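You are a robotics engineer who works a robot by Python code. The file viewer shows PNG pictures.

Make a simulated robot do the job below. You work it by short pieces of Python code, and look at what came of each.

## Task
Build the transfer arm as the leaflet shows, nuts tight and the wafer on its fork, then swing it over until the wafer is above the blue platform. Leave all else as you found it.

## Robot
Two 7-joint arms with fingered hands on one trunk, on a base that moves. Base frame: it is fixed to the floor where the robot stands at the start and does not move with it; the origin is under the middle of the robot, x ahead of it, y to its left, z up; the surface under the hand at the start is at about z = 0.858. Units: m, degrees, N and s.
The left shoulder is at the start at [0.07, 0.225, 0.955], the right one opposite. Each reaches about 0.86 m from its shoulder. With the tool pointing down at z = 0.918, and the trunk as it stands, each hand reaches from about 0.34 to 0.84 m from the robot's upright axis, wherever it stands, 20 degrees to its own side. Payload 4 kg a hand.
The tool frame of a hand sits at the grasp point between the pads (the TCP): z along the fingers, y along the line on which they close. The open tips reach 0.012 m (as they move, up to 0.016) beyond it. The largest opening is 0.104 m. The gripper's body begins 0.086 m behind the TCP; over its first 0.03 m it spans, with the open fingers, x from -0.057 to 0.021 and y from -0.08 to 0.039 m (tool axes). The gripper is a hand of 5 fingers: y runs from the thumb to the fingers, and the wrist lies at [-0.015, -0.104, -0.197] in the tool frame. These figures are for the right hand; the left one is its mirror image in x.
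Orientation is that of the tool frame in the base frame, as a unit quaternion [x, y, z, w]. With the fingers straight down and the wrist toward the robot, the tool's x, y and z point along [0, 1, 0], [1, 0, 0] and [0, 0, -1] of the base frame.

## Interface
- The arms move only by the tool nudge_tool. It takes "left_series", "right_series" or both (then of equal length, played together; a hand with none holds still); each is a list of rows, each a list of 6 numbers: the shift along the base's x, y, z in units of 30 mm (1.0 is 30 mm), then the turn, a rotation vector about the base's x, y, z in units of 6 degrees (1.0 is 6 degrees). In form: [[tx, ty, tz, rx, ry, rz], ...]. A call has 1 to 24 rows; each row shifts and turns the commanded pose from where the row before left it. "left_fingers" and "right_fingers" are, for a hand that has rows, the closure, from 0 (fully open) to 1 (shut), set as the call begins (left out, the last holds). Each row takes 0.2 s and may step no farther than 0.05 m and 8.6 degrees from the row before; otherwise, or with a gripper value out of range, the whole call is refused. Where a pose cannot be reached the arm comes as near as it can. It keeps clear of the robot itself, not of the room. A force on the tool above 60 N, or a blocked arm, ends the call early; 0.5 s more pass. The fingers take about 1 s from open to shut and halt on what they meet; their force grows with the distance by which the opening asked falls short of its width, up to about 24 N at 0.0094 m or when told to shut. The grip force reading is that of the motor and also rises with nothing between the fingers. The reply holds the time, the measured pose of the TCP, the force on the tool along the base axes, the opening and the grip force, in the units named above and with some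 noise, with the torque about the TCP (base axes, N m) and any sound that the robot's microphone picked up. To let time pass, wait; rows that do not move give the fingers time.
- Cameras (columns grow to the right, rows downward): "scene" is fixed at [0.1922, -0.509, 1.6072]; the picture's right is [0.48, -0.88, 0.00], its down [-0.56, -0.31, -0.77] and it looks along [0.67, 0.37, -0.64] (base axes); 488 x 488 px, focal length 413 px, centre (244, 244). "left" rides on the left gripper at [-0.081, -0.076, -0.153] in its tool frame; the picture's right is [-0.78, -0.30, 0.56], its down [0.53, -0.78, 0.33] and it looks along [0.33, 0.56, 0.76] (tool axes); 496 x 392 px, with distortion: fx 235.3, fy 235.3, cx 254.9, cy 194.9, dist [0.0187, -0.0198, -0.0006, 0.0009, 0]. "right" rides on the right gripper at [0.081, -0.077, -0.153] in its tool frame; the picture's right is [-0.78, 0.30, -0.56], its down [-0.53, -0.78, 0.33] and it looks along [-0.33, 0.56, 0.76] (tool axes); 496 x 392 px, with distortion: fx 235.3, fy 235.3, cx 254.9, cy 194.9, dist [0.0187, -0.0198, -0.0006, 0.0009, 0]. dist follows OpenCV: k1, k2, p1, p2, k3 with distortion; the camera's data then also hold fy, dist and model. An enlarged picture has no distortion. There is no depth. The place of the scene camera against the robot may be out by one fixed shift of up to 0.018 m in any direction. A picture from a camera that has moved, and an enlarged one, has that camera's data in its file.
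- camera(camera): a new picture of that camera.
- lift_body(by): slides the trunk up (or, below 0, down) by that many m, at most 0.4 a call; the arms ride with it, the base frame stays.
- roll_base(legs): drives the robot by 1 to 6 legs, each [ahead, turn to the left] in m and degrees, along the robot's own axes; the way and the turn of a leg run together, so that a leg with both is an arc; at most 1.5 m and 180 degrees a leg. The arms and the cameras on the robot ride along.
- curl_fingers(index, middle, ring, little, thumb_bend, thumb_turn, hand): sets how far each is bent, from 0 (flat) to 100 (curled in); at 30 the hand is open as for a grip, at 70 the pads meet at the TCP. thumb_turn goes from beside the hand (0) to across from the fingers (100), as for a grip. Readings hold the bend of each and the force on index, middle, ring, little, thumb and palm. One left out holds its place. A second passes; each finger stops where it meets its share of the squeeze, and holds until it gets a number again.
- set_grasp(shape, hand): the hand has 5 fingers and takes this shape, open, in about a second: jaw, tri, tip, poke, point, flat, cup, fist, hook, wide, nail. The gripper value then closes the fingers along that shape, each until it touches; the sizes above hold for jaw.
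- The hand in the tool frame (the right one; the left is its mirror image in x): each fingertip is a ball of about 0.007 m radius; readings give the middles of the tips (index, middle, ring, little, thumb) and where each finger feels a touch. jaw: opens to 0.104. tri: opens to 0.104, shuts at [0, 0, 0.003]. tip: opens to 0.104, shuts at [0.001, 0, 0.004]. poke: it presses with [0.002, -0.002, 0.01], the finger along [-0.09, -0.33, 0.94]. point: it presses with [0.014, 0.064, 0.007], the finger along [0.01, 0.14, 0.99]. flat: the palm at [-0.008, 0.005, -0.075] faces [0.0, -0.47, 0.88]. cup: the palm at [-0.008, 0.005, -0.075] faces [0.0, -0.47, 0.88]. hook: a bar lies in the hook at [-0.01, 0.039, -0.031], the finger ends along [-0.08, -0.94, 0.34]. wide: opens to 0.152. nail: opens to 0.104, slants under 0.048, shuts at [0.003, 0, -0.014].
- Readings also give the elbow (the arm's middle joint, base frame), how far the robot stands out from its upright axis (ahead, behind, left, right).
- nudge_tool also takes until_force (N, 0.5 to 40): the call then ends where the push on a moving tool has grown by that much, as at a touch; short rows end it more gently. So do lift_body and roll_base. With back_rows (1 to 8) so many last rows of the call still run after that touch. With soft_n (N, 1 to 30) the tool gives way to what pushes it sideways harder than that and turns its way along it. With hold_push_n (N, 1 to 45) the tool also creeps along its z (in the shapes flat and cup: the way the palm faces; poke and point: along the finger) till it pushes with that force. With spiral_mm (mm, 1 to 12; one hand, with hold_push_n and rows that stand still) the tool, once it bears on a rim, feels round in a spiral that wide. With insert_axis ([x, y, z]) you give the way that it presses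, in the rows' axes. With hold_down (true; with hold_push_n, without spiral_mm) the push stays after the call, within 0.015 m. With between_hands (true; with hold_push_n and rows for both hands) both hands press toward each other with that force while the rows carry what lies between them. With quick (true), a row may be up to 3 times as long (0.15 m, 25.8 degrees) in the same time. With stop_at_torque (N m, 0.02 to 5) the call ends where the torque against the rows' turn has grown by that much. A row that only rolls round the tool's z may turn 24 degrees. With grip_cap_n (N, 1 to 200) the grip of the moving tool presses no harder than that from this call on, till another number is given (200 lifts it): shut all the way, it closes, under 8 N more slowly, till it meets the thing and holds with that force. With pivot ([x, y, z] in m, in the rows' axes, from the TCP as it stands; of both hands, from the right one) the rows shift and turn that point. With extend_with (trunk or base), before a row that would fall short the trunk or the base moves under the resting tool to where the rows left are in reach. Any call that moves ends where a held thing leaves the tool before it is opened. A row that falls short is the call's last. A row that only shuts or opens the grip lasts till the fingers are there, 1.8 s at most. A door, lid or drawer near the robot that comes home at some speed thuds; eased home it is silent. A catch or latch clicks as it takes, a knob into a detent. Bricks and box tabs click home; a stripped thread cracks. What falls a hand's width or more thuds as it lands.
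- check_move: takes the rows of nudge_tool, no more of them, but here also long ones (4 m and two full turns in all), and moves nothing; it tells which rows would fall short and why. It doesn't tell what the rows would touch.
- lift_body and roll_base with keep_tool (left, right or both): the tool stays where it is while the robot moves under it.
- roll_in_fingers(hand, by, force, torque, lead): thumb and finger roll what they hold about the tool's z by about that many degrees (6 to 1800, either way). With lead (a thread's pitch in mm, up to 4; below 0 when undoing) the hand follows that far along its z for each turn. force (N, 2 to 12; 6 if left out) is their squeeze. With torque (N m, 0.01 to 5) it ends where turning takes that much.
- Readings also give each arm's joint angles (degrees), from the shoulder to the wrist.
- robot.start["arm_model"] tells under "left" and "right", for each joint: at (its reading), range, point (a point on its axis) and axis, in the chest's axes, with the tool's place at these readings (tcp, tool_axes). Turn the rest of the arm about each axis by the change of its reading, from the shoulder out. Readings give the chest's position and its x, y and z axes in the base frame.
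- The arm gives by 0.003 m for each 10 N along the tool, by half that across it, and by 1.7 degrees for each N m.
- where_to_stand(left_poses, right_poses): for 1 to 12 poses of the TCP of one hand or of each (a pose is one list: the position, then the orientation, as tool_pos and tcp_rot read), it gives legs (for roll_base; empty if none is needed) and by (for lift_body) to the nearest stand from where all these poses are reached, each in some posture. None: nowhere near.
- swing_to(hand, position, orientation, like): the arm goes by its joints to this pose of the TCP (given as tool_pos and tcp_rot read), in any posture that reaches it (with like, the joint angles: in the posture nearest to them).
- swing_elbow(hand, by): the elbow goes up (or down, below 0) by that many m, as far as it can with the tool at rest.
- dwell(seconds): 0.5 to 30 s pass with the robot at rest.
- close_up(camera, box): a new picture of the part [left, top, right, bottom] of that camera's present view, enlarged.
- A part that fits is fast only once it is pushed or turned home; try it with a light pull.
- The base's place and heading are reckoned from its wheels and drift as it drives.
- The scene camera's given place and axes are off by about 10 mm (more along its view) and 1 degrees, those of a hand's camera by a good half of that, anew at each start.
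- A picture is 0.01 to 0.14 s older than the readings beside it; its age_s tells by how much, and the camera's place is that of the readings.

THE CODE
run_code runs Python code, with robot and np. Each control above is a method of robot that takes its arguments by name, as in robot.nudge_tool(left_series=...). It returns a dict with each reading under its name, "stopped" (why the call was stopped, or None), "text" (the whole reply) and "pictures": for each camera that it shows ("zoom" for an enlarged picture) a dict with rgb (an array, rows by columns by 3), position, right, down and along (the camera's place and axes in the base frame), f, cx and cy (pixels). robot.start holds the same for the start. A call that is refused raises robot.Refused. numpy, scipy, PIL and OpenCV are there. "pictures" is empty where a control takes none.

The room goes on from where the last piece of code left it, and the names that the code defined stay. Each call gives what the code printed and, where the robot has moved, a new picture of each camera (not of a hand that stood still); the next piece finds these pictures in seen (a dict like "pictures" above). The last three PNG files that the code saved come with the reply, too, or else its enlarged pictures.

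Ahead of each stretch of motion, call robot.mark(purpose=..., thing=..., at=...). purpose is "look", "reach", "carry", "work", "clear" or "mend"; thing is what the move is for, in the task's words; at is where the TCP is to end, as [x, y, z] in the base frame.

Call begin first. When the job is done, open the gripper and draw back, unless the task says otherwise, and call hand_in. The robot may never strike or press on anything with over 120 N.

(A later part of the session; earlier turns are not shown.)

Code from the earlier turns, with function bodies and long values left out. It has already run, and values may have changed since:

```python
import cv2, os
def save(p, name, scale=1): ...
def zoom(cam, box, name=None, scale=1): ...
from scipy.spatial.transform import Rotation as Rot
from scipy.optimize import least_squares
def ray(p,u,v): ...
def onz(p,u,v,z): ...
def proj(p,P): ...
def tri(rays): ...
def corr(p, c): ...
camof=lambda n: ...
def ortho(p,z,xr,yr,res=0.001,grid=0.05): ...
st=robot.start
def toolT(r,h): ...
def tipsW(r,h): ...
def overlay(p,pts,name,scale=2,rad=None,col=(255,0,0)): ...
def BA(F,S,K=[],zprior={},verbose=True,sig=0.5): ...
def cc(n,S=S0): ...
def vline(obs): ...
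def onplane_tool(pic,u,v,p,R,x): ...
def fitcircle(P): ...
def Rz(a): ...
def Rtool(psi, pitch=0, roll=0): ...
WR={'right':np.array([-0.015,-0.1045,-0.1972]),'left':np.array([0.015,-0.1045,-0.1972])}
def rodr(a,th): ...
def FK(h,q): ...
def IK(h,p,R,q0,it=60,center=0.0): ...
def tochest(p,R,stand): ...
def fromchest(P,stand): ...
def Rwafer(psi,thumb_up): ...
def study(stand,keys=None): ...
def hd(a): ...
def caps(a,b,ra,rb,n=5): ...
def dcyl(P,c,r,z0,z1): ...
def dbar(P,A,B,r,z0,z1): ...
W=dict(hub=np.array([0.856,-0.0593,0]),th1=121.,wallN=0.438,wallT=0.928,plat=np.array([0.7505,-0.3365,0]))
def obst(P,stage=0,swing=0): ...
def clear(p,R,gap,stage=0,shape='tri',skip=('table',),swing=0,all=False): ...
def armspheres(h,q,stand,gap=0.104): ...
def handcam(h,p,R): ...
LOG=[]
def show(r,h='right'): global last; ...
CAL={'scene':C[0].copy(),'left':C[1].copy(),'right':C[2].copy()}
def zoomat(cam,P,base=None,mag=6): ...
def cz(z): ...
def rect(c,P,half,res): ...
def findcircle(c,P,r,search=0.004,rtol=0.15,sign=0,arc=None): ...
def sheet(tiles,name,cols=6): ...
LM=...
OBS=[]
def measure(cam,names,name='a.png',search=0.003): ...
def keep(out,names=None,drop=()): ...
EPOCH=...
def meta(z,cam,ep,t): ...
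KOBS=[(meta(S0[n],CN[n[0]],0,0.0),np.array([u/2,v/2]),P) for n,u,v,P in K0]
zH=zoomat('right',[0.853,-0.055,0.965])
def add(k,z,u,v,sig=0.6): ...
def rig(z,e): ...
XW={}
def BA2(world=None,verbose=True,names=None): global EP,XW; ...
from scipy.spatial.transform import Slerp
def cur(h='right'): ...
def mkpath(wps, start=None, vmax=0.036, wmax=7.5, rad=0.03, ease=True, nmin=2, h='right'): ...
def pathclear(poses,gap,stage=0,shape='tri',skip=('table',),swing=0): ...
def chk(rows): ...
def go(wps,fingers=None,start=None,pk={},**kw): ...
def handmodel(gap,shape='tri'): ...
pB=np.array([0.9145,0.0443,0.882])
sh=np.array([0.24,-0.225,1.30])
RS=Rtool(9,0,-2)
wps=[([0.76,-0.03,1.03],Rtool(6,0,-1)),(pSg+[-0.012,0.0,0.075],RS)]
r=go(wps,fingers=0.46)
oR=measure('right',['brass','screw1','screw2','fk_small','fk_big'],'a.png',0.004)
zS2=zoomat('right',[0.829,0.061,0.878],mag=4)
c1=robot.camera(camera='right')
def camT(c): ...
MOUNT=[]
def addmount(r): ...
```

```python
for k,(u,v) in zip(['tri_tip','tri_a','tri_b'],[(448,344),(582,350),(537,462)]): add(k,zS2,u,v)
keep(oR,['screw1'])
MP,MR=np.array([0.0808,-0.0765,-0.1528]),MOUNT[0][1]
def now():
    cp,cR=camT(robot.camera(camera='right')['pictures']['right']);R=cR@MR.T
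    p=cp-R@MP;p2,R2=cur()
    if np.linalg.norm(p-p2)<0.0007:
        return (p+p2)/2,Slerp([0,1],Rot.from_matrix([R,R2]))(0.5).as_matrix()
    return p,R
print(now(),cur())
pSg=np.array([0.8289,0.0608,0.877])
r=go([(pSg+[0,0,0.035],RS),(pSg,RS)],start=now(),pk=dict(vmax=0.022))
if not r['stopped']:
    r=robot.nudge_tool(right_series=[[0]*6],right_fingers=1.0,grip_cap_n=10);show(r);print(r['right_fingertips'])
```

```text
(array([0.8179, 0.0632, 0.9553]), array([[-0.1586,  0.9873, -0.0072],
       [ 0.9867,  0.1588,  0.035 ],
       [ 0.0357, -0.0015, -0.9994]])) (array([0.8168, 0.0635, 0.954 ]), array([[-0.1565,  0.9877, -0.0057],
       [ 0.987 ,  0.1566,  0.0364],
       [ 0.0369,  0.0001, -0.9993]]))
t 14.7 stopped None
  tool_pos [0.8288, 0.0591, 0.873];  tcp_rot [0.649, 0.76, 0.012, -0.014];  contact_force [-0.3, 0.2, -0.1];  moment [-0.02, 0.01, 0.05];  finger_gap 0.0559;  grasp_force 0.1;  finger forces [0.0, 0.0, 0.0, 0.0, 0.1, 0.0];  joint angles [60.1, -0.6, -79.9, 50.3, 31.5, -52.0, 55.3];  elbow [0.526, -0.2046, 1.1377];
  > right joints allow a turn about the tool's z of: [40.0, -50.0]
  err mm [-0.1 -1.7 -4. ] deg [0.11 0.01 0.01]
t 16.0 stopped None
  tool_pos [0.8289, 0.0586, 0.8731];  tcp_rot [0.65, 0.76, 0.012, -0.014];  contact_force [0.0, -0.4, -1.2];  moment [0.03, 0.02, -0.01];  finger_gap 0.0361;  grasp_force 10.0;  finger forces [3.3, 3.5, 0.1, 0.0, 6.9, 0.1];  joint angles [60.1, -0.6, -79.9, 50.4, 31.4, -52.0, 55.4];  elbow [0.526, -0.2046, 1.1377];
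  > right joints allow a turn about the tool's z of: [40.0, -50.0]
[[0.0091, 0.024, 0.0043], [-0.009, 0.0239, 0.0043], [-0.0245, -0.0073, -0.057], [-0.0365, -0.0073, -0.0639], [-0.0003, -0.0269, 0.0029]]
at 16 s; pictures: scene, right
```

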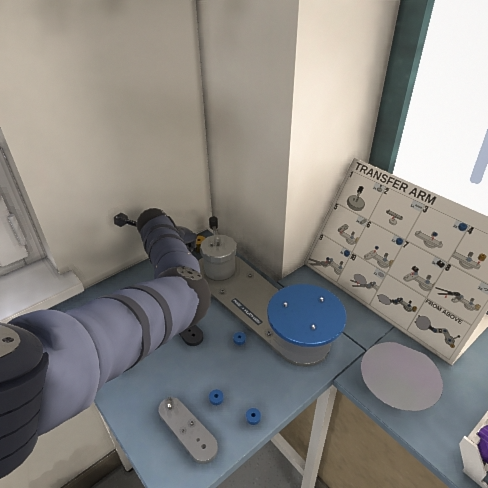

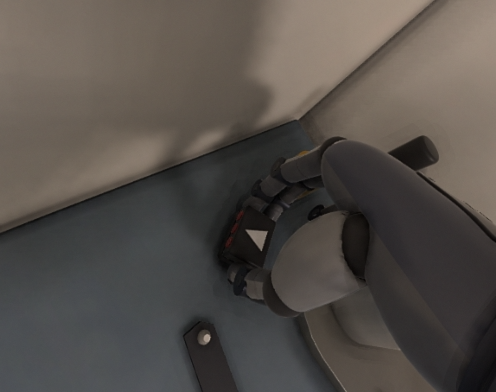

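```python
CMD=[np.array([0.8275,0.0586,0.8737]),RS.copy()]
def applyrows(rows):
    for rw in rows:
        CMD[0]=CMD[0]+np.array(rw[:3])*0.03;CMD[1]=Rot.from_rotvec(np.radians(np.array(rw[3:])*6)).as_matrix()@CMD[1]
def errs(tag=''):
    p,R=cur();print('  '+tag+'meas-cmd mm',np.round((p-CMD[0])*1000,1),'deg',np.round(np.degrees(Rot.from_matrix(R@CMD[1].T).as_rotvec()),2))
def go(wps,fingers=None,pk={},tail=0,**kw):
    rows,poses=mkpath(wps,tuple(CMD),**pk);rows+=[[0]*6]*tail
    for i in range(0,len(rows),24):
        a=dict(right_series=rows[i:i+24],**kw)
        if fingers is not None: a['right_fingers']=float(fingers)
        r=robot.nudge_tool(**a);show(r)
        if r['stopped']: CMD[:]=cur();break
        applyrows(rows[i:i+24])
    errs();return r
def plan(wps,gap,stage=0,pk={},**kw):
    rows,poses=mkpath(wps,tuple(CMD),**pk);print(pathclear(poses,gap,stage,**kw),chk(rows[:24]).split('\n')[0:1] if False else chk(rows[:24]).rsplit('right fingertips',1)[0],len(rows))
for stage in [0,2]:
    out=[]
    for psi in range(0,100,5):
        for pit in range(-10,26,5):
            for rol in range(-20,46,5):
                R=Rtool(psi,pit,rol);w=pB+R@WR['right']
                if np.linalg.norm((w-sh)[:2])>0.61: continue
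                c,k=clear(pB,R,0.050,stage,'tri');out.append((c,k,psi,pit,rol,np.linalg.norm(w-sh),np.linalg.norm((w-sh)[:2])))
    out.sort(key=lambda a:-a[0])
    print('stage',stage)
    for o in out[:8]: print(np.round(o[0],4),o[1:5],round(o[5],3),round(o[6],3))
pSt=np.array([0.583,-0.105,0.8737]);RSt=Rtool(45,0,-2)
wps=[(CMD[0]+[-0.005,0,0.05],RS),([0.72,0.0,0.935],Rtool(20,0,-2)),(pSt+[0,0,0.045],RSt),(pSt+[0,0,0.006],RSt)]
plan(wps,0.04)
```

```text
stage 0
0.0143 ('hub', 95, -10, 40) 0.643 0.596
0.0142 ('hub', 95, -5, 35) 0.652 0.607
0.0134 ('wall', 95, -10, 35) 0.653 0.61
0.0133 ('wall', 55, 25, 45) 0.617 0.524
0.0131 ('wall', 50, 25, 40) 0.616 0.529
0.0131 ('wall', 90, -5, 35) 0.647 0.601
0.0126 ('wall', 85, 0, 30) 0.651 0.605
0.0122 ('wall', 90, -10, 40) 0.639 0.592
stage 2
0.0084 ('link1', 75, 0, 25) 0.652 0.609
0.0083 ('link1', 70, 0, 25) 0.649 0.605
0.0078 ('wall', 65, 0, 25) 0.646 0.603
0.0075 ('wall', 75, -5, 30) 0.648 0.605
0.0068 ('link1', 80, -5, 30) 0.65 0.608
0.0067 ('wall', 70, -5, 30) 0.646 0.603
0.0063 ('wall', 60, 0, 25) 0.645 0.601
0.006 ('link1', 70, 5, 20) 0.653 0.609
(0.015, 'hub', 2, 12) every row is in reach
 12
at 16 s; pictures: scene
```

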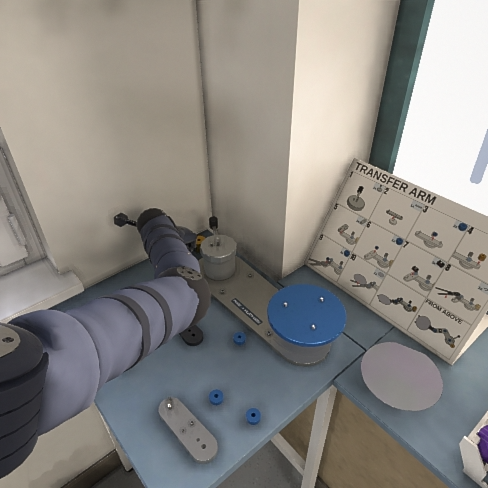

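```python
robot.mark(purpose='carry',thing='sensor, out of the corner that the link will block',at=pSt.tolist())
r=go(wps)
print(now()[0]-cur()[0])
if not r['stopped']:
    r=go([(pSt+[0,0,-0.003],RSt)],pk=dict(vmax=0.003,ease=False),until_force=2.5)
print(r['right_fingertips'])
```

```text
t 19.7 stopped None
  tool_pos [0.5845, -0.106, 0.8798];  tcp_rot [0.384, 0.923, 0.008, -0.019];  contact_force [-0.3, -0.1, -0.8];  moment [0.01, 0.0, 0.01];  finger_gap 0.0346;  grasp_force 9.9;  finger forces [4.5, 4.5, 0.0, 0.1, 9.0, 0.1];  joint angles [51.8, 51.2, -89.5, 117.8, 34.3, -43.2, 37.5];  elbow [0.4102, -0.4709, 1.161];
  > right joints allow a turn about the tool's z of: [90.0, -30.0]
  meas-cmd mm [ 1.5 -1.   0.1] deg [ 0.26  0.25 -0.18]
[0.0006 0.0007 0.0017]
t 20.9 stopped None
  tool_pos [0.5845, -0.1043, 0.8733];  tcp_rot [0.384, 0.923, 0.008, -0.019];  contact_force [-0.7, 0.0, 2.7];  moment [-0.01, 0.01, 0.01];  finger_gap 0.0346;  grasp_force 9.4;  finger forces [4.7, 4.6, 0.0, 0.0, 9.2, 0.0];  joint angles [51.0, 50.6, -89.6, 116.7, 33.5, -42.5, 37.5];  elbow [0.4131, -0.4671, 1.1567];
  > right joints allow a turn about the tool's z of: [90.0, -30.0]
  meas-cmd mm [1.5 0.7 2.6] deg [ 0.26  0.25 -0.18]
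[[0.0091, 0.024, 0.0043], [-0.009, 0.0239, 0.0043], [-0.0245, -0.005, -0.0658], [-0.0374, -0.0043, -0.0705], [-0.0003, -0.0269, 0.0029]]
at 21 s; pictures: scene, right
```

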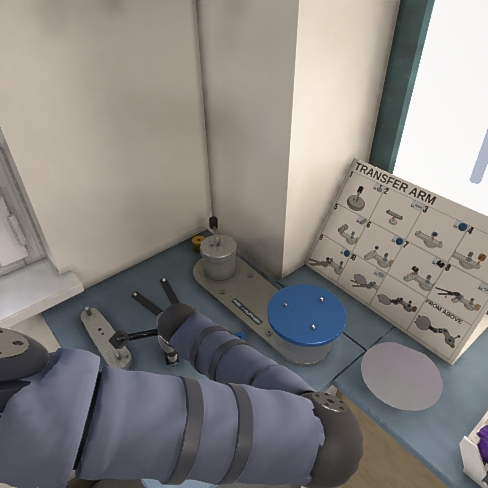

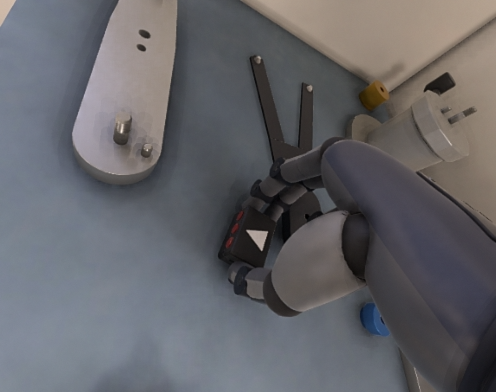

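```python
print(now()[0]-cur()[0],np.degrees(Rot.from_matrix(now()[1]@cur()[1].T).as_rotvec()))
oR=measure('right',['l1_big','l1_small','brass','fk_small','nutA'],'c.png',0.004)
zA=zoomat('right',[0.522,-0.022,0.885],mag=3.5);save(zA,'a.png',2)
zB=zoomat('right',[0.85,-0.055,0.965],mag=6);save(zB,'b.png',2)
```

```text
[ 0.0011 -0.0016  0.0002] [-0.1232 -0.1284 -0.0551]
l1_big [0.5563 0.0703 0.8754] d [-0.4 -2.8] r 4.17
l1_small [0.5502 0.0556 0.8754] d [-0.4 -2.7] r 3.19
brass [0.912  0.0415 0.8917] d [-2.9 -2.8] r 4.97
fk_small [ 0.6495 -0.1056  0.8724] d [-1.9 -1.6] r 3.08
nutA [ 0.6826 -0.2134  0.8779] d [-3.  -0.2] r 4.04
at 21 s; pictures: c.png, a.png, b.png
```

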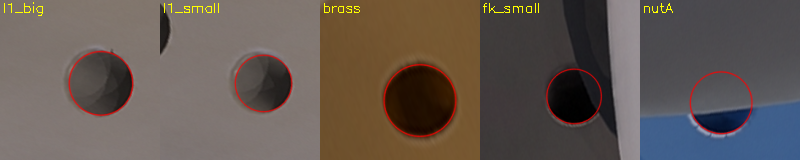

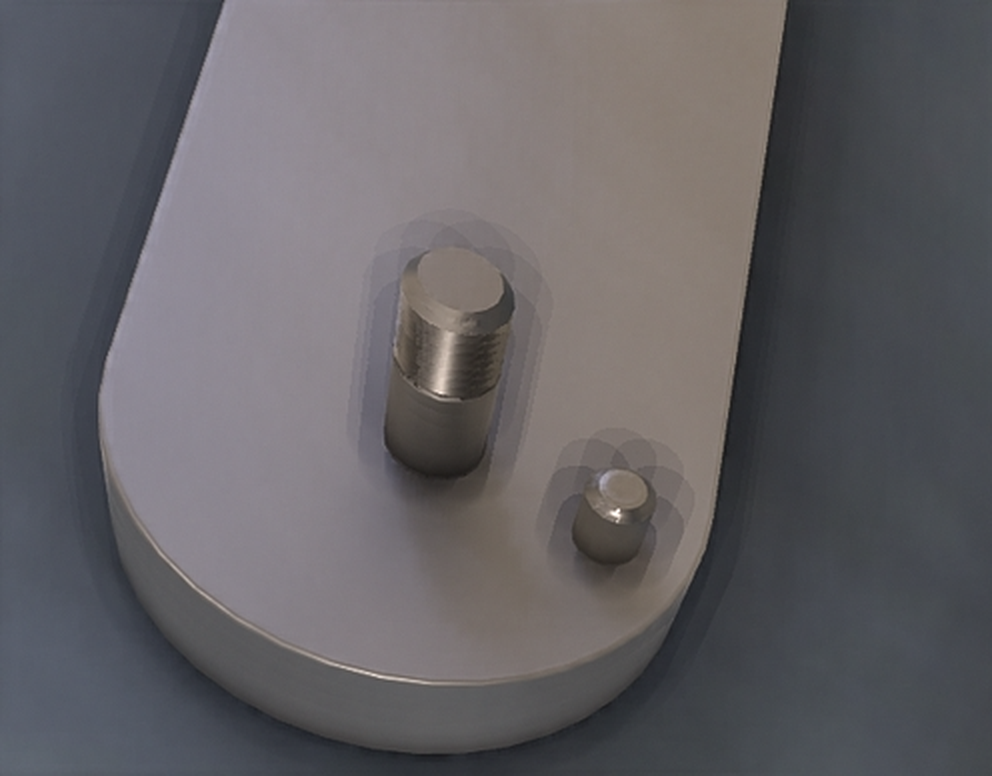

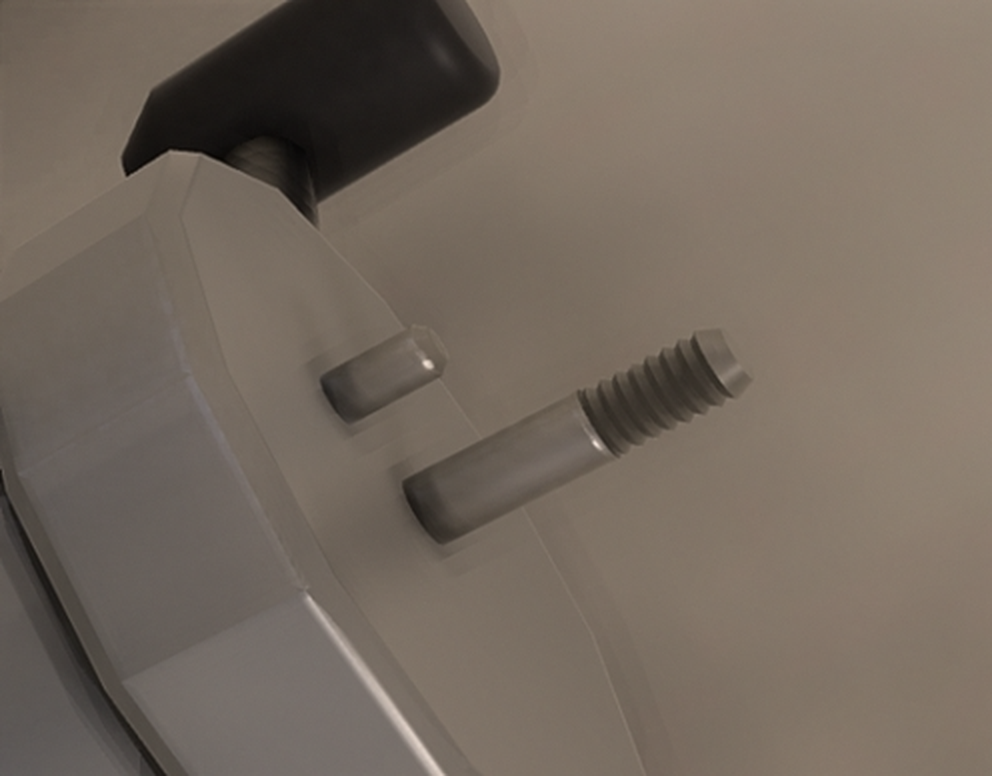

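```python
def camtool():
    cp,cR=camT(robot.camera(camera='right')['pictures']['right']);R=cR@MR.T;return cp-R@MP,R
print('cam',camtool()[0])
for i in range(2):
    r=robot.dwell(seconds=0.5);last=r;p,R=camtool();print(r['time_s'],r['right_tool_pos'],'cam',p,np.degrees(Rot.from_matrix(R@cur()[1].T).as_rotvec()),r['right_contact_force'],r['chest position'],r['right_joint angles'])
c=cz(zB)
def zline(c,u,v,xy):
    o,d=ray(c,u/2,v/2);s=((xy-o[:2])@d[:2])/(d[:2]@d[:2]);return o+s*d
for nm,u,v in [('base',424,512),('shoulder',598,428),('top',737,352),('c1',596,389),('c7',695,334)]: print(nm,zline(c,u,v,np.array([0.852,-0.060])))
```

```text
cam [ 0.5856 -0.1059  0.8735]
21.4 [0.5846, -0.1043, 0.8733] cam [ 0.5856 -0.1059  0.8734] [-0.1276 -0.1192 -0.0579] [-0.9, -0.6, 1.8] [0.1697, -0.0007, 1.3003] [51.0, 50.6, -89.6, 116.7, 33.5, -42.5, 37.5]
21.9 [0.5846, -0.1043, 0.8732] cam [ 0.5857 -0.1059  0.8734] [-0.1317 -0.1147 -0.0569] [-0.6, -0.4, 2.3] [0.1697, -0.0006, 1.3003] [51.0, 50.6, -89.6, 116.7, 33.5, -42.5, 37.5]
base [ 0.8522 -0.0619  0.9551]
shoulder [ 0.8523 -0.0623  0.9697]
top [ 0.8522 -0.0618  0.9809]
c1 [ 0.8518 -0.0588  0.9711]
c7 [ 0.8518 -0.0585  0.9791]
at 22 s; pictures: scene
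```

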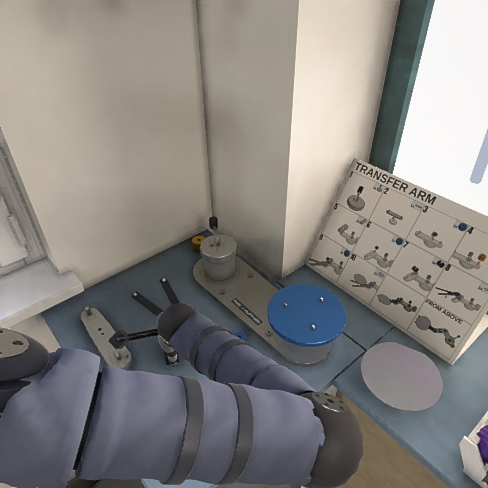

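```python
keep(oR,['l1_big','l1_small','brass'])
add('long_stud',zA,460,281);add('long_pin',zA,623,489);add('stud_top',zB,737,353);add('stud_base',zB,424,512,1.0);add('pin_top',zB,434,343);add('pin_base',zB,339,398,1.0)
RD_={r_['time_s']:r_ for r_ in [st]+LOG}
for t in sorted({z['t'] for _,z,_ in OBS if z['cam']=='right'}):
    z=[z for _,z,_ in OBS if z['cam']=='right' and z['t']==t][0];cp,cR=camT(z);R=cR@MR.T;p2,R2=toolT(RD_[t],'right')
    print(t,np.round((cp-R@MP-p2)*1000,1),np.round(np.degrees(Rot.from_matrix(R@R2.T).as_rotvec()),2))
import copy
bk=(copy.deepcopy(CAL),dict(XW),list(OBS))
def BA2(world=None,verbose=True,names=None,sp=0.0007,sr=0.1):
    global XW,EP,SHOTC
    world=EPOCH if world is None else world
    cnt={}
    for k,z,uv in OBS: cnt.setdefault(k,set()).add((z['cam'],z['t'] if z['cam']!='scene' else 0))
    obs=[o for o in OBS if len(cnt[o[0]])>=2]
    keys=sorted({o[0] for o in obs});ki={k:i for i,k in enumerate(keys)}
    allz=[z for _,z,_ in obs]+[z for z,_,_ in KOBS]
    skey=lambda z:(z['cam'],z['t'] if z['cam']!='scene' else 0)
    shots=sorted({skey(z) for z in allz});si={s:i for i,s in enumerate(shots)};sz={skey(z):z for z in allz}
    eps=[e for e in sorted({z['epoch'] for z in allz if z['cam']!='scene'}|{0}) if e!=world];ei={e:i for i,e in enumerate(eps)}
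    cams=['scene','left','right']
    X0=np.array([XW[k] if k in XW else tri([ray(cz(z),*uv) for kk,z,uv in obs if kk==k])[0] for k in keys])
    x0=np.r_[np.concatenate([CAL[c] for c in cams]),np.zeros(6*len(shots)+3*len(eps)),X0.ravel()]
    sg=np.array([[.014,.014,.018]+[np.radians(.8)]*3,[.005,.005,.009]+[np.radians(.5)]*3,[.005,.005,.009]+[np.radians(.5)]*3]).ravel()
    ss=np.concatenate([[1e-5]*6 if s[0]=='scene' else [sp]*3+[np.radians(sr)]*3 for s in shots]);se=np.tile([.005,.005,np.radians(.7)],len(eps))
    n1=18+6*len(shots);n2=n1+3*len(eps)
    SP=np.array([camT(sz[s])[0] for s in shots]);SR=np.array([camT(sz[s])[1] for s in shots]);SC=np.array([cams.index(s[0]) for s in shots])
    SE=np.array([ei.get(sz[s]['epoch'],-1) if s[0]!='scene' else -1 for s in shots])
    oi=np.array([si[skey(z)] for _,z,_ in obs]);ok=np.array([ki[k] for k,_,_ in obs]);of=np.array([z['f']/z.get('sig',0.4) for _,z,_ in obs])
    def nrm(z,uv):
        o,d=ray(z,*uv);d=camT(z)[1].T@d;return d[:2]/d[2]
    on=np.array([nrm(z,uv) for _,z,uv in obs])
    kI=np.array([si[skey(z)] for z,_,_ in KOBS]);kn=np.array([np.r_[nrm(z,uv),1] for z,uv,_ in KOBS]);kn/=np.linalg.norm(kn,axis=1)[:,None];kP=np.array([P for _,_,P in KOBS]);kE=np.array([ei.get(z['epoch'],-1) for z,_,_ in KOBS])
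    def res(x):
        c=x[:18].reshape(3,6)[SC]+x[18:n1].reshape(-1,6);E=np.r_[x[n1:n2].reshape(-1,3),np.zeros((1,3))]
        EQ=Rot.from_rotvec(np.c_[np.zeros((len(E),2)),E[:,2]]).as_matrix();Et=np.c_[E[:,:2],np.zeros(len(E))]
        P=SP+np.einsum('sij,sj->si',SR,c[:,:3]);R=SR@Rot.from_rotvec(c[:,3:]).as_matrix()
        P=np.einsum('sij,sj->si',EQ[SE],P)+Et[SE];R=EQ[SE]@R
        q=np.einsum('oji,oj->oi',R[oi],x[n2:].reshape(-1,3)[ok]-P[oi])
        kk=np.einsum('oij,oj->oi',EQ[kE],kP)+Et[kE]
        return np.concatenate([x[:18]/sg,x[18:n1]/ss,x[n1:n2]/se,((q[:,:2]/q[:,2:]-on)*of[:,None]).ravel(),(np.cross(np.einsum('oij,oj->oi',R[kI],kn),kk-P[kI])/0.0015).ravel()])
    s=least_squares(res,x0,loss='soft_l1',x_scale=0.002,max_nfev=60);x=s.x
    for i,c in enumerate(cams): CAL[c]=x[6*i:6*i+6].copy()
    XW.update(dict(zip(keys,x[n2:].reshape(-1,3))));EP={e:x[n1+3*ei[e]:][:3] for e in eps};SHOTC={s_:x[18+6*si[s_]:][:6] for s_ in shots}
    sd=np.sqrt(np.diag(np.linalg.inv(s.jac.T@s.jac)))
    print('cost %.1f'%s.cost)
    if verbose:
        for i,c in enumerate(cams): print(c,np.round(CAL[c][:3]*1000,1),np.round(np.degrees(CAL[c][3:]),2),'+-',np.round(sd[6*i:6*i+3]*1000,1),np.round(np.degrees(sd[6*i+3:6*i+6]),2))
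        for s_ in [s_ for s_ in shots if s_[0]=='right'][-5:]: print(s_,np.round(SHOTC[s_][:3]*1000,1),np.round(np.degrees(SHOTC[s_][3:]),2))
        rr=s.fun[n2:n2+2*len(obs)].reshape(-1,2)
        for k in keys:
            if names is None or k in names: print('%-10s'%k,XW[k],np.round(sd[n2+3*ki[k]:][:3]*1000,1),[round(float(np.linalg.norm(rr[i])),1) for i,o in enumerate(obs) if o[0]==k][-8:])
    for k in LM:
        if k in XW: LM[k]=(XW[k].copy(),LM[k][1])
def fromreading(z):
    if z['cam']!='right': return z
    p,R=toolT(RD_[z['t']],'right');q=dict(z);q['position']=p+R@MP;q['right'],q['down'],q['along']=(R@MR).T;return q
nm=['stud_top','stud_base','pin_top','pin_base','l1_big','l1_small','long_stud','brass','tri_tip']
OBS[:]=[(k,fromreading(z),uv) for k,z,uv in bk[2]];BA2(names=nm)
OBS[:]=bk[2];BA2(names=nm)
```

```text
0.0 [ 0.1 -0.2 -0.1] [ 0. -0. -0.]
1.6 [ 0.1 -0.2 -0. ] [-0.    0.03 -0.  ]
9.5 [0.1 1.3 0.8] [-0.11  0.    0.05]
13.3 [ 1.1 -0.3  1.3] [-0.08  0.08  0.13]
20.9 [ 1.1 -1.6  0.2] [-0.12 -0.13 -0.06]
cost 43.6
scene [-3.   1.1  3.6] [ 0.56 -0.5   0.46] +- [2.3 1.6 1.5] [0.11 0.14 0.12]
left [-5.3  2.6  7.2] [-0.02  0.36  0.4 ] +- [1.  1.  1.1] [0.13 0.13 0.12]
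right [ 1.1  1.4 12.1] [-0.54  0.21 -0.18] +- [0.8 0.7 1. ] [0.13 0.13 0.11]
('right', 0.0) [ 0.2 -0.1 -0.2] [ 0.04 -0.04  0.06]
('right', 1.6) [-0.  -0.   0.2] [ 0.01 -0.03  0.04]
('right', 9.5) [-0.6 -0.1  0.5] [ 0.01  0.02 -0.06]
('right', 13.3) [ 0.3  0.2 -0.3] [-0.02  0.03 -0.1 ]
('right', 20.9) [ 0.   0.  -0.2] [-0.06  0.02  0.03]
brass      [0.9146 0.0442 0.8888] [1.1 1.1 1.4] [0.3, 0.1, 0.1, 0.3, 0.7, 1.1, 0.1]
l1_big     [0.5552 0.0729 0.8743] [0.9 1.  1.2] [0.3, 0.2, 0.1, 0.7, 0.0]
l1_small   [0.5491 0.0581 0.8744] [0.9 1.  1.2] [0.3, 0.0, 0.3, 0.7, 0.2]
long_stud  [ 0.5167 -0.0193  0.8985] [0.9 1.  1.2] [1.5, 0.8, 2.0, 0.1]
pin_base   [ 0.8448 -0.0468  0.954 ] [1.1 1.  1.3] [0.5, 2.3, 0.2]
pin_top    [ 0.8446 -0.0466  0.9625] [1.1 1.  1.2] [1.1, 3.3, 0.7]
stud_base  [ 0.8541 -0.0601  0.9537] [1.1 1.  1.3] [0.4, 1.1, 0.9, 0.2]
stud_top   [ 0.8534 -0.0599  0.9797] [1.1 1.  1.2] [1.0, 8.0, 0.6]
tri_tip    [0.8272 0.0698 0.881 ] [1.  1.  1.4] [0.7, 0.4, 0.1, 0.4, 0.2]
cost 43.8
scene [-2.3  1.8  4.8] [ 0.67 -0.5   0.4 ] +- [2.5 1.6 1.5] [0.11 0.14 0.13]
left [-4.8  2.7  7.5] [0.03 0.26 0.35] +- [1.  1.  1.1] [0.13 0.13 0.12]
right [ 1.2  1.4 12.9] [-0.42  0.19 -0.11] +- [0.8 0.7 1. ] [0.13 0.14 0.11]
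('right', 0.0) [ 0.2  0.  -0.3] [ 0.03 -0.02  0.03]
('right', 1.6) [-0.2  0.1 -0. ] [ 0.02 -0.    0.02]
('right', 9.5) [0.2 0.2 1.5] [ 0.01  0.04 -0.02]
('right', 13.3) [-0.   0.4 -0.2] [-0.04  0.   -0.01]
('right', 20.9) [-0.1 -0.9 -0.1] [-0.03 -0.02 -0.02]
brass      [0.9161 0.0442 0.8893] [1.2 1.1 1.5] [0.3, 0.0, 0.2, 0.3, 0.7, 1.0, 0.2]
l1_big     [0.5569 0.0726 0.8741] [0.9 1.1 1.3] [0.4, 0.2, 0.2, 0.7, 0.0]
l1_small   [0.5507 0.0579 0.8741] [0.9 1.1 1.3] [0.3, 0.0, 0.3, 0.7, 0.2]
long_stud  [ 0.5184 -0.0196  0.8982] [0.9 1.1 1.2] [1.5, 0.7, 2.0, 0.1]
pin_base   [ 0.8462 -0.0468  0.9544] [1.1 1.  1.3] [0.5, 2.4, 0.2]
pin_top    [ 0.846  -0.0466  0.9628] [1.1 1.  1.3] [1.0, 3.3, 0.6]
stud_base  [ 0.8555 -0.06    0.9541] [1.2 1.  1.3] [0.4, 1.1, 0.9, 0.2]
stud_top   [ 0.8548 -0.0599  0.9801] [1.2 1.  1.3] [1.2, 7.9, 0.8]
tri_tip    [0.8287 0.0697 0.8814] [1.1 1.  1.5] [0.7, 0.4, 0.3, 0.4, 0.3]
at 22 s; pictures: none, as the robot has not moved
```

```python
def avgz(z):
    if z['cam']!='right' or z.get('avg'): return z
    RD={r_['time_s']:r_ for r_ in [st]+LOG}
    if z['t'] not in RD: return z
    p,R=toolT(RD[z['t']],'right');cp,cR=camT(z)
    if np.linalg.norm(p+R@MP-cp)>0.004: return z
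    q=dict(z);q['position']=(p+R@MP+cp)/2;q['right'],q['down'],q['along']=Slerp([0,1],Rot.from_matrix([R@MR,cR]))(0.5).as_matrix().T;q['avg']=True;return q
OBS[:]=[(k,avgz(z),uv) for k,z,uv in OBS if not(k in('stud_top','pin_top') and z['cam']=='left')]
_zoomat=zoomat
def zoomat(cam,P,base=None,mag=6):
    z=_zoomat(cam,P,base,mag);return None if z is None else avgz(z)
def now():
    p,R=camtool();p2,R2=cur();return (p+p2)/2,Slerp([0,1],Rot.from_matrix([R,R2]))(0.5).as_matrix()
BA2(names=nm,sp=0.0005)
def head(v): return float(np.degrees(np.arctan2(v[1],v[0])))
a1=head(XW['long_stud']-XW['l1_big']);print(a1,head(XW['l1_small']-XW['l1_big']),head(XW['pin_top']-XW['stud_top']),head(XW['pin_base']-XW['stud_base']))
pL1=XW['l1_big']+0.017*hd(a1);pL1[2]=0.872;RL1=Rtool(a1-90)
wps=[(CMD[0]+[0,0,0.055],CMD[1]),(pL1+[0.01,-0.03,0.07],Rtool(135)),(pL1+[0,0,0.045],RL1)]
plan(wps,0.064);plan(wps+[(pL1,RL1)],0.064)
```

```text
cost 30.0
scene [-3.4  1.4  4.3] [ 0.61 -0.46  0.42] +- [2.2 1.5 1.3] [0.1  0.13 0.12]
left [-5.2  2.9  7.7] [0.03 0.33 0.36] +- [0.9 0.8 1. ] [0.12 0.12 0.11]
right [ 1.2  1.1 12.5] [-0.52  0.21 -0.15] +- [0.7 0.6 0.9] [0.12 0.13 0.1 ]
('right', 0.0) [ 0.2  0.1 -0.2] [ 0.06 -0.02  0.05]
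('right', 1.6) [-0.1  0.   0. ] [ 0.03 -0.02  0.03]
('right', 9.5) [-0.1 -0.1  0.9] [-0.01  0.02 -0.04]
('right', 13.3) [ 0.1  0.2 -0.1] [-0.05  0.02 -0.04]
('right', 20.9) [-0.1 -0.2 -0.2] [-0.04  0.01 -0.01]
brass      [0.9153 0.0441 0.889 ] [1.  1.  1.3] [0.4, 0.0, 0.1, 0.4, 0.7, 1.0, 0.1]
l1_big     [0.5561 0.0728 0.8741] [0.8 0.9 1.1] [0.3, 0.3, 0.2, 0.7, 0.0]
l1_small   [0.5499 0.058  0.8741] [0.8 0.9 1.1] [0.4, 0.1, 0.3, 0.7, 0.2]
long_stud  [ 0.5176 -0.0194  0.8982] [0.8 0.9 1.1] [1.5, 0.7, 2.1, 0.1]
pin_base   [ 0.8455 -0.0468  0.9542] [0.9 0.8 1.2] [0.5, 1.7, 0.1]
pin_top    [ 0.8455 -0.0466  0.9626] [0.9 0.8 1.2] [0.6, 0.7]
stud_base  [ 0.8547 -0.0601  0.9539] [1.  0.8 1.2] [0.3, 0.5, 0.9, 0.1]
stud_top   [ 0.8543 -0.0599  0.9799] [0.9 0.8 1.2] [0.6, 0.7]
tri_tip    [0.828  0.0698 0.881 ] [0.9 0.8 1.3] [0.9, 0.2, 0.1, 0.5, 0.3]
-112.66375650520435 -112.61162180711301 123.57067382724593 124.79388141666001
(0.0765, 'wall', 17, 18) every row is in reach
 18
(0.0626, 'wall', 19, 20) every row is in reach
 20
at 22 s; pictures: scene
```

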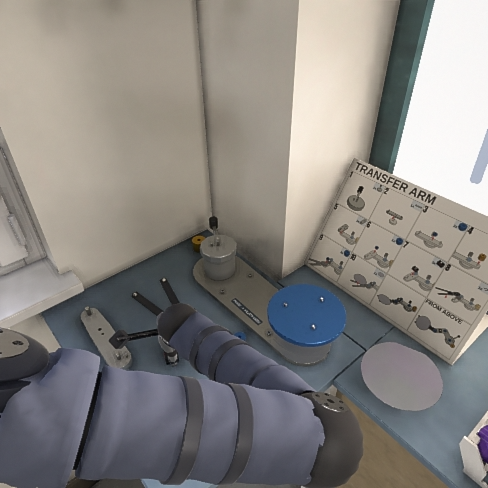

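```python
CMD[0]=CMD[0]+[0.0018,-0.0003,0.0008]
def errs(tag=''):
    p,R=now();print('  '+tag+'now',p,'now-cmd mm',np.round((p-CMD[0])*1000,1),'deg',np.round(np.degrees(Rot.from_matrix(R@CMD[1].T).as_rotvec()),2))
def go(wps,fingers=None,pk={},tail=0,lead=0,**kw):
    rows,poses=mkpath(wps,tuple(CMD),**pk);rows=[[0]*6]*lead+rows+[[0]*6]*tail
    for i in range(0,len(rows),24):
        a=dict(right_series=rows[i:i+24],**kw)
        if fingers is not None: a['right_fingers']=float(fingers)
        r=robot.nudge_tool(**a);show(r)
        if r['stopped']: CMD[:]=now();break
        applyrows(rows[i:i+24])
    errs();return r
robot.mark(purpose='clear',thing='sensor',at=(CMD[0]+[0,0,0.055]).tolist())
r=robot.nudge_tool(right_series=[[0]*6],right_fingers=0.38);show(r)
robot.mark(purpose='reach',thing='long link',at=pL1.tolist())
wps=[(CMD[0]+[0,0,0.055],CMD[1]),(pL1+[0.01,-0.03,0.07],Rtool(135)),(pL1+[0,0,0.045],RL1)]
r=go(wps)
oR=measure('right',['l1_big','l1_small'],'a.png',0.004)
zA=zoomat('right',XW['l1_small']+0.03*hd(a1),mag=2);save(zA,'b.png',2)
```

```text
t 23.6 stopped None
  tool_pos [0.584, -0.1053, 0.872];  tcp_rot [0.385, 0.923, 0.009, -0.019];  contact_force [-0.5, -0.5, 0.2];  moment [0.0, 0.01, -0.02];  finger_gap 0.0646;  grasp_force 0.0;  finger forces [0.0, 0.0, 0.1, 0.0, 0.0, 0.0];  joint angles [50.9, 50.6, -89.6, 116.6, 33.4, -42.3, 37.5];  elbow [0.4131, -0.4671, 1.1567];
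  > right joints allow a turn about the tool's z of: [90.0, -30.0]
t 27.7 stopped None
  tool_pos [0.5496, 0.058, 0.9183];  tcp_rot [-0.554, 0.833, -0.001, -0.001];  contact_force [0.2, 0.7, -0.5];  moment [-0.04, -0.04, -0.04];  finger_gap 0.0646;  grasp_force 0.1;  finger forces [0.1, 0.1, 0.1, 0.1, 0.0, 0.1];  joint angles [70.4, 7.6, -96.7, 78.2, 110.5, -76.4, -92.7];  elbow [0.5459, -0.2511, 1.1899];
  > right joints allow a turn about the tool's z of: [230.0, -110.0]
  now [0.5501 0.0579 0.9185] now-cmd mm [0.5 0.8 1.5] deg [-0.16  0.03 -0.05]
l1_big [0.5556 0.0729 0.8741] d [-0.5  0.2] r 4.30
l1_small [0.5494 0.0581 0.8741] d [-0.5  0.2] r 3.33
at 28 s; pictures: scene, right, a.png, b.png
```

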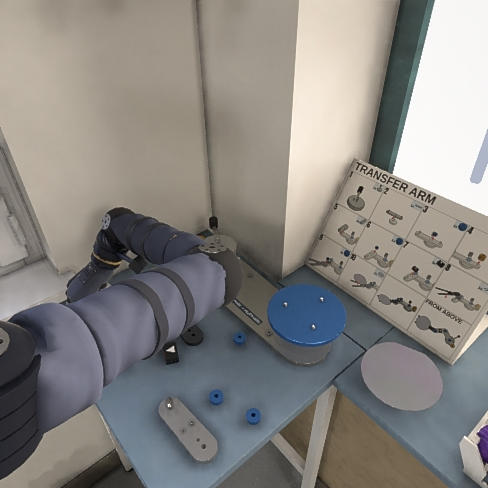

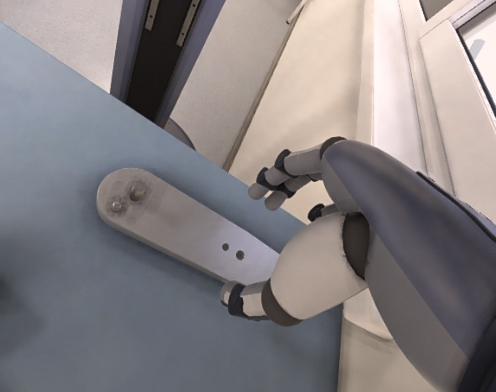

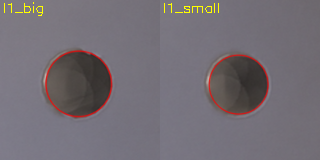

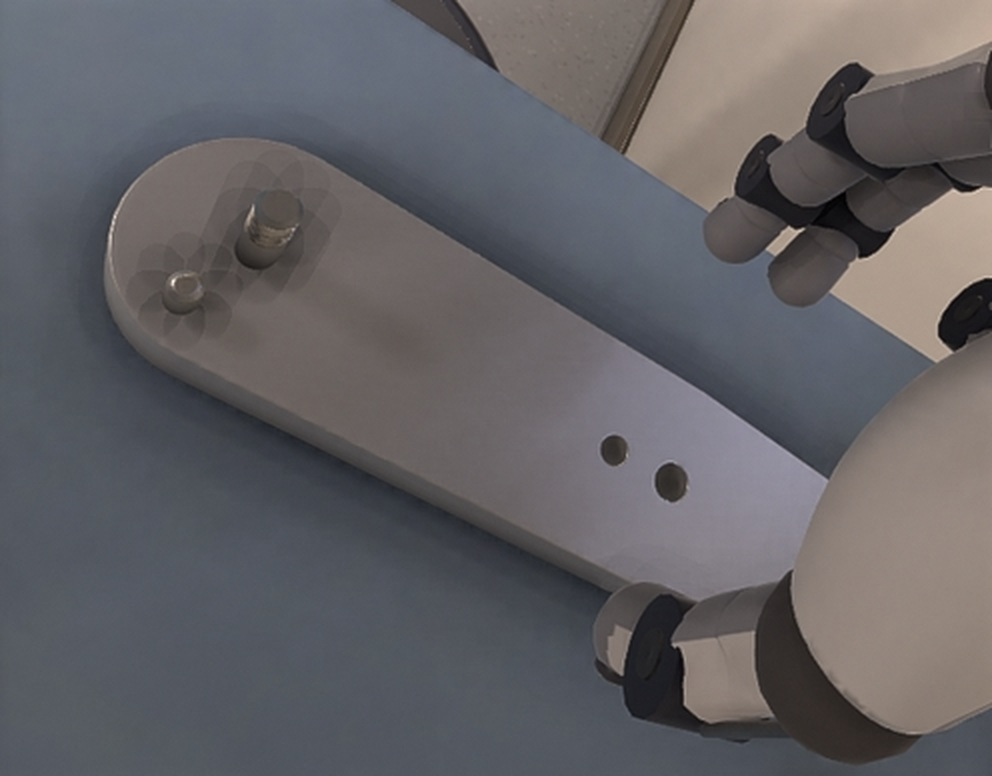

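```python
keep(oR);add('long_stud',zA,279,210);add('long_pin',zA,184,286)
r=go([(pL1+[-0.0008,-0.0005,-0.001],RL1)],pk=dict(vmax=0.02))
if not r['stopped']:
    r=robot.nudge_tool(right_series=[[0]*6],right_fingers=1.0,grip_cap_n=200);show(r);print(r['right_fingertips']);errs()
    oR=measure('right',['l1_big','l1_small'],'a.png',0.004)
    pg,Rg=now()
    print('holes in tool',[Rg.T@(onz(cz(z),*uv,0.8741)-pg) for z,uv in oR.values()])
```

```text
t 28.7 stopped None
  tool_pos [0.5472, 0.0582, 0.8712];  tcp_rot [-0.553, 0.833, -0.001, -0.001];  contact_force [0.4, -0.2, 0.3];  moment [0.0, 0.0, 0.02];  finger_gap 0.0646;  grasp_force 0.1;  finger forces [0.0, 0.0, 0.1, 0.1, 0.0, 0.0];  joint angles [65.7, 6.0, -97.9, 72.8, 107.7, -74.7, -96.7];  elbow [0.5386, -0.2443, 1.163];
  > right joints allow a turn about the tool's z of: [190.0, -100.0]
  now [0.5481 0.0577 0.8721] now-cmd mm [-0.6  1.2  1.1] deg [-0.15  0.01 -0.16]
t 31.0 stopped None
  tool_pos [0.5471, 0.0579, 0.8713];  tcp_rot [-0.553, 0.833, -0.001, 0.0];  contact_force [1.5, 0.4, 0.6];  moment [0.02, -0.04, -0.04];  finger_gap 0.0383;  grasp_force 24.0;  finger forces [10.9, 11.0, 0.1, 0.1, 23.0, 0.0];  joint angles [65.7, 6.1, -98.0, 73.1, 107.6, -74.5, -96.6];  elbow [0.5376, -0.2427, 1.1663];
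  > right joints allow a turn about the tool's z of: [190.0, -100.0]
[[0.009, 0.0261, 0.0049], [-0.0092, 0.0278, 0.0029], [-0.0259, -0.0059, -0.0639], [-0.0366, -0.0071, -0.0695], [0.0004, -0.0305, 0.0031]]
  now [0.548  0.0575 0.8722] now-cmd mm [-0.7  0.9  1.2] deg [-0.09 -0.1  -0.16]
l1_big [0.5553 0.0725 0.8741] d [-0.7 -0.3] r 4.27
l1_small [0.5493 0.0577 0.8741] d [-0.6 -0.3] r 3.28
holes in tool [array([-0.0167, -0.0009, -0.0019]), array([-0.0007, -0.0011, -0.0019])]
at 31 s; pictures: scene, right, a.png
```

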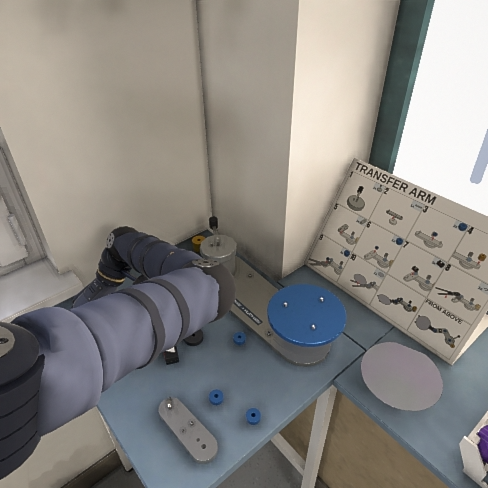

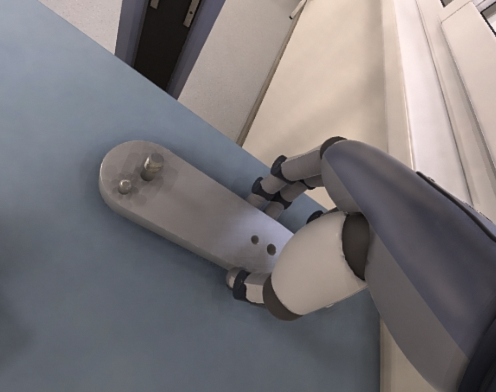

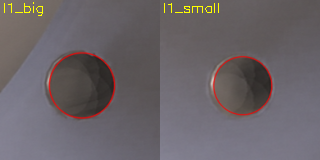

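```python
c=corr(avgz(zH),CAL['right']+SHOTC[('right',9.5)])
for zz in [0.954,0.953]:
    V=np.array([onz(c,u/2,v/2,zz) for u,v in [(77,214),(232,139),(452,160),(660,265),(820,411),(906,586),(894,745),(40,378),(139,580),(345,755)]])
    print(zz,np.round(np.linalg.norm(V[:,:2]-XW['stud_base'][:2],axis=1)*1000,1),np.round([head(v-XW['stud_base']) for v in V],1))
def circ(cam,P,r,base=None,search=0.003,mag=6,**kw):
    z=zoomat(cam,P,base,mag);c=cz(z);Q,rr,vis=findcircle(c,P,r,search,**kw);return Q,rr,vis,ray(c,*proj(c,Q)),z
def inhand(feats,T,name='a.png',search=0.003,prior=(0.003,3.0),fit=True):
    # feats: name->(point in tool frame at reference, r, kwargs); T=(dp,dR) present guess of the part's shift in the tool
    p,R=now();base=robot.camera(camera='right')['pictures']['right'];rays={};tiles=[];pts={}
    for k,(P,r,kw) in feats.items():
        Pw=p+R@(T[0]+T[1]@P);Q,rr,vis,(o,d),z=circ('right',Pw,r,base,search,**kw)
        cp,cR=camT(z);Rz_=cR@MR.T;pz=cp-Rz_@MP
        rays[k]=(Rz_.T@(o-pz),Rz_.T@d);pts[k]=Rz_.T@(Q-pz);cv2.putText(vis,'%s %.1f'%(k,rr*1000),(2,12),0,0.45,(255,255,0),1);tiles.append(vis)
    sheet(tiles,name)
    if not fit: return pts
    def res(x):
        Q=Rot.from_rotvec(x[3:]).as_matrix()
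        return np.concatenate([x[:3]/prior[0],x[3:]/np.radians(prior[1])]+[np.cross(d,x[:3]+Q@feats[k][0]-o)/0.00008 for k,(o,d) in rays.items()])
    s=least_squares(res,np.zeros(6),loss='soft_l1',x_scale=0.001);x=s.x;sd=np.sqrt(np.diag(np.linalg.inv(s.jac.T@s.jac)))
    print('shift mm',np.round(x[:3]*1000,2),'turn deg',np.round(np.degrees(x[3:]),2),'sd',np.round(sd[:3]*1000,2),np.round(np.degrees(sd[3:]),2),'res',np.round(np.linalg.norm(s.fun[6:].reshape(-1,3),axis=1)*0.08,2))
    return x[:3],Rot.from_rotvec(x[3:]).as_matrix()
I0=(np.zeros(3),np.eye(3))
tl=lambda P:Rg.T@(np.array(P)-pg)
sb=XW['long_stud'].copy();sb[2]=0.8741
FE={'big':(tl(XW['l1_big']),0.00425,dict(sign=1)),'small':(tl(XW['l1_small']),0.00325,dict(sign=1)),'stud':(tl(XW['long_stud']-[0,0,0.001]),0.004,dict(rtol=0.1)),
    'pin':(tl(XW['long_pin']),0.0019,dict()),'end':(tl(sb),0.024,dict(mag=3.5,rtol=0.03))}
pts=inhand(FE,I0,fit=False)
for k in FE: print(k,np.round((pts[k]-FE[k][0])*1000,2))
```

```text
0.954 [45.4 43.9 43.6 43.2 44.1 44.4 46.1 46.7 47.7 48.2] [ 102.2   71.7   39.1    8.   -22.   -54.   -85.9  131.7  160.4 -171.1]
0.953 [45.7 44.7 44.8 44.5 45.1 45.  46.  46.4 47.  47.3] [ 100.8   70.6   38.6    8.3  -21.1  -52.6  -84.5  130.5  159.6 -171.2]
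big [ 0.52  0.58 -0.  ]
small [ 0.55  0.47 -0.  ]
stud [ 0.67 -0.07  0.  ]
pin [ 1.06  0.5  -0.  ]
end [-1.62 -1.49  0.  ]
at 31 s; pictures: a.png
```

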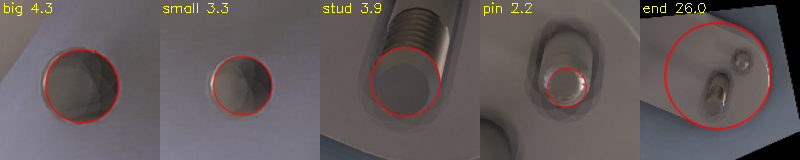

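```python
FE.pop('end');FE['pin']=(tl(XW['long_pin']-[0,0,0.0011]),0.003,dict(rtol=0.08))
pts=inhand(FE,I0,'c.png',fit=False)
FE={k:(pts[k],FE[k][1],FE[k][2]) for k in FE}
up_t=Rg.T@[0,0,1.]
ax_t=(FE['stud'][0]-FE['big'][0]);ax_t-=up_t*(ax_t@up_t);ax_t/=np.linalg.norm(ax_t)
print(FE['big'][0],ax_t,up_t,(FE['small'][0]-FE['big'][0])/0.016)
def partpose(o_t,ax_t,up_t,T,Pw,heading):
    # tool pose that puts the part point o_t at Pw, part level, part axis at heading
    o=T[0]+T[1]@o_t;A=T[1]@np.stack([ax_t,np.cross(up_t,ax_t),up_t],1)
    R=Rz(heading)@A.T;return np.array(Pw)-R@o,R
HUB=np.r_[(XW['stud_top'][:2]+XW['stud_base'][:2])/2,0.954];W['hub']=np.r_[HUB[:2],0];W['th1']=124.
ph,Rh=partpose(FE['big'][0],ax_t,up_t,I0,HUB+[0,0,0.016+0.026+0.012],124.)
wps=[(CMD[0]+[0,0,0.07],CMD[1]),([0.66,0.0,1.01],Rtool(105)),(ph+[-0.03,0.005,0.015],Rtool(45)),(ph,Rh)]
plan(wps,0.048)
robot.mark(purpose='carry',thing='long link onto the hub',at=(ph-[0,0,0.038]).tolist())
r=go(wps,pk=dict(vmax=0.03,wmax=7))
T=inhand(FE,I0)
```

```text
[-0.0167 -0.0009 -0.0019] [ 1.     -0.0093  0.0008] [ 0.0008 -0.0022 -1.    ] [ 1.0018 -0.0104 -0.0011]
(0.027, 'stud', 19, 20) every row is in reach
 20
t 36.1 stopped None
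  tool_pos [0.8451, -0.045, 1.0061];  tcp_rot [0.473, 0.881, 0.001, -0.002];  contact_force [-0.6, 0.6, -3.9];  moment [-0.02, 0.0, -0.01];  finger_gap 0.0378;  grasp_force 24.1;  finger forces [10.7, 11.0, 0.0, 0.1, 21.8, 0.0];  joint angles [86.8, 21.2, -102.6, 70.1, 78.2, -40.8, 22.7];  elbow [0.5544, -0.3292, 1.2757];
  > right joints allow a turn about the tool's z of: [110.0, -60.0]
  now [ 0.8453 -0.045   1.0068] now-cmd mm [-0.7  0.5  0.6] deg [0.15 0.03 0.11]
shift mm [0.04 0.06 0.61] turn deg [ 0.31 -2.59 -0.08] sd [0.08 0.09 0.21] [0.98 0.45 0.16] res [0.05 0.05 0.02 0.03]
at 36 s; pictures: scene, right, c.png, a.png
```

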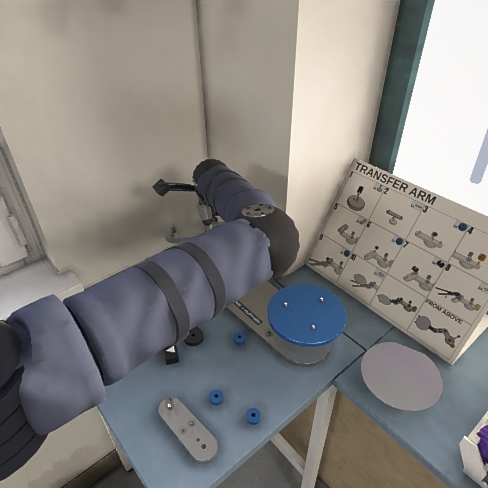

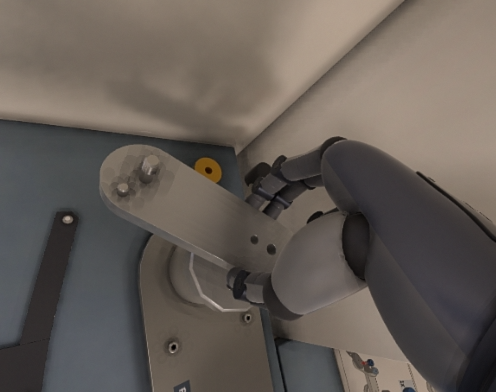

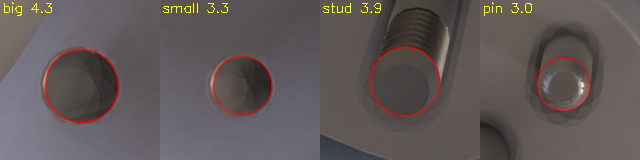

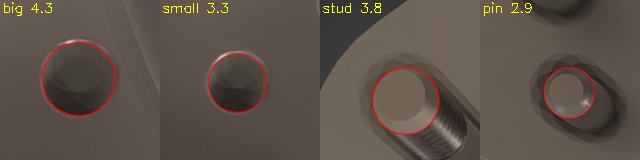

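```python
oR=measure('right',['brass','screw1','screw2'],'a.png',0.003)
zC=zoom('right',[160,225,270,315]);zC.update(cam='right',epoch=EPOCH,t=last['time_s']);zC=avgz(zC)
V=[HUB+0.045*hd(8.5+30*k)-[0,0,0.001] for k in range(12)]
overlay(cz(zC),V+[HUB,HUB+[0,0,0.026],HUB+0.016*hd(124)],'b.png')
zD=zoomat('left',[0.83,-0.02,1.0]);save(zD,'c.png',2)
```

```text
brass [0.9167 0.0434 0.889 ] d [ 1.5 -0.7] r 5.11
screw1 [ 0.7884 -0.1098  0.8774] d [ 1.2 -0.7] r 2.53
screw2 [ 0.8723 -0.1425  0.8774] d [ 1.3 -0.9] r 2.48
at 36 s; pictures: a.png, b.png, c.png
```

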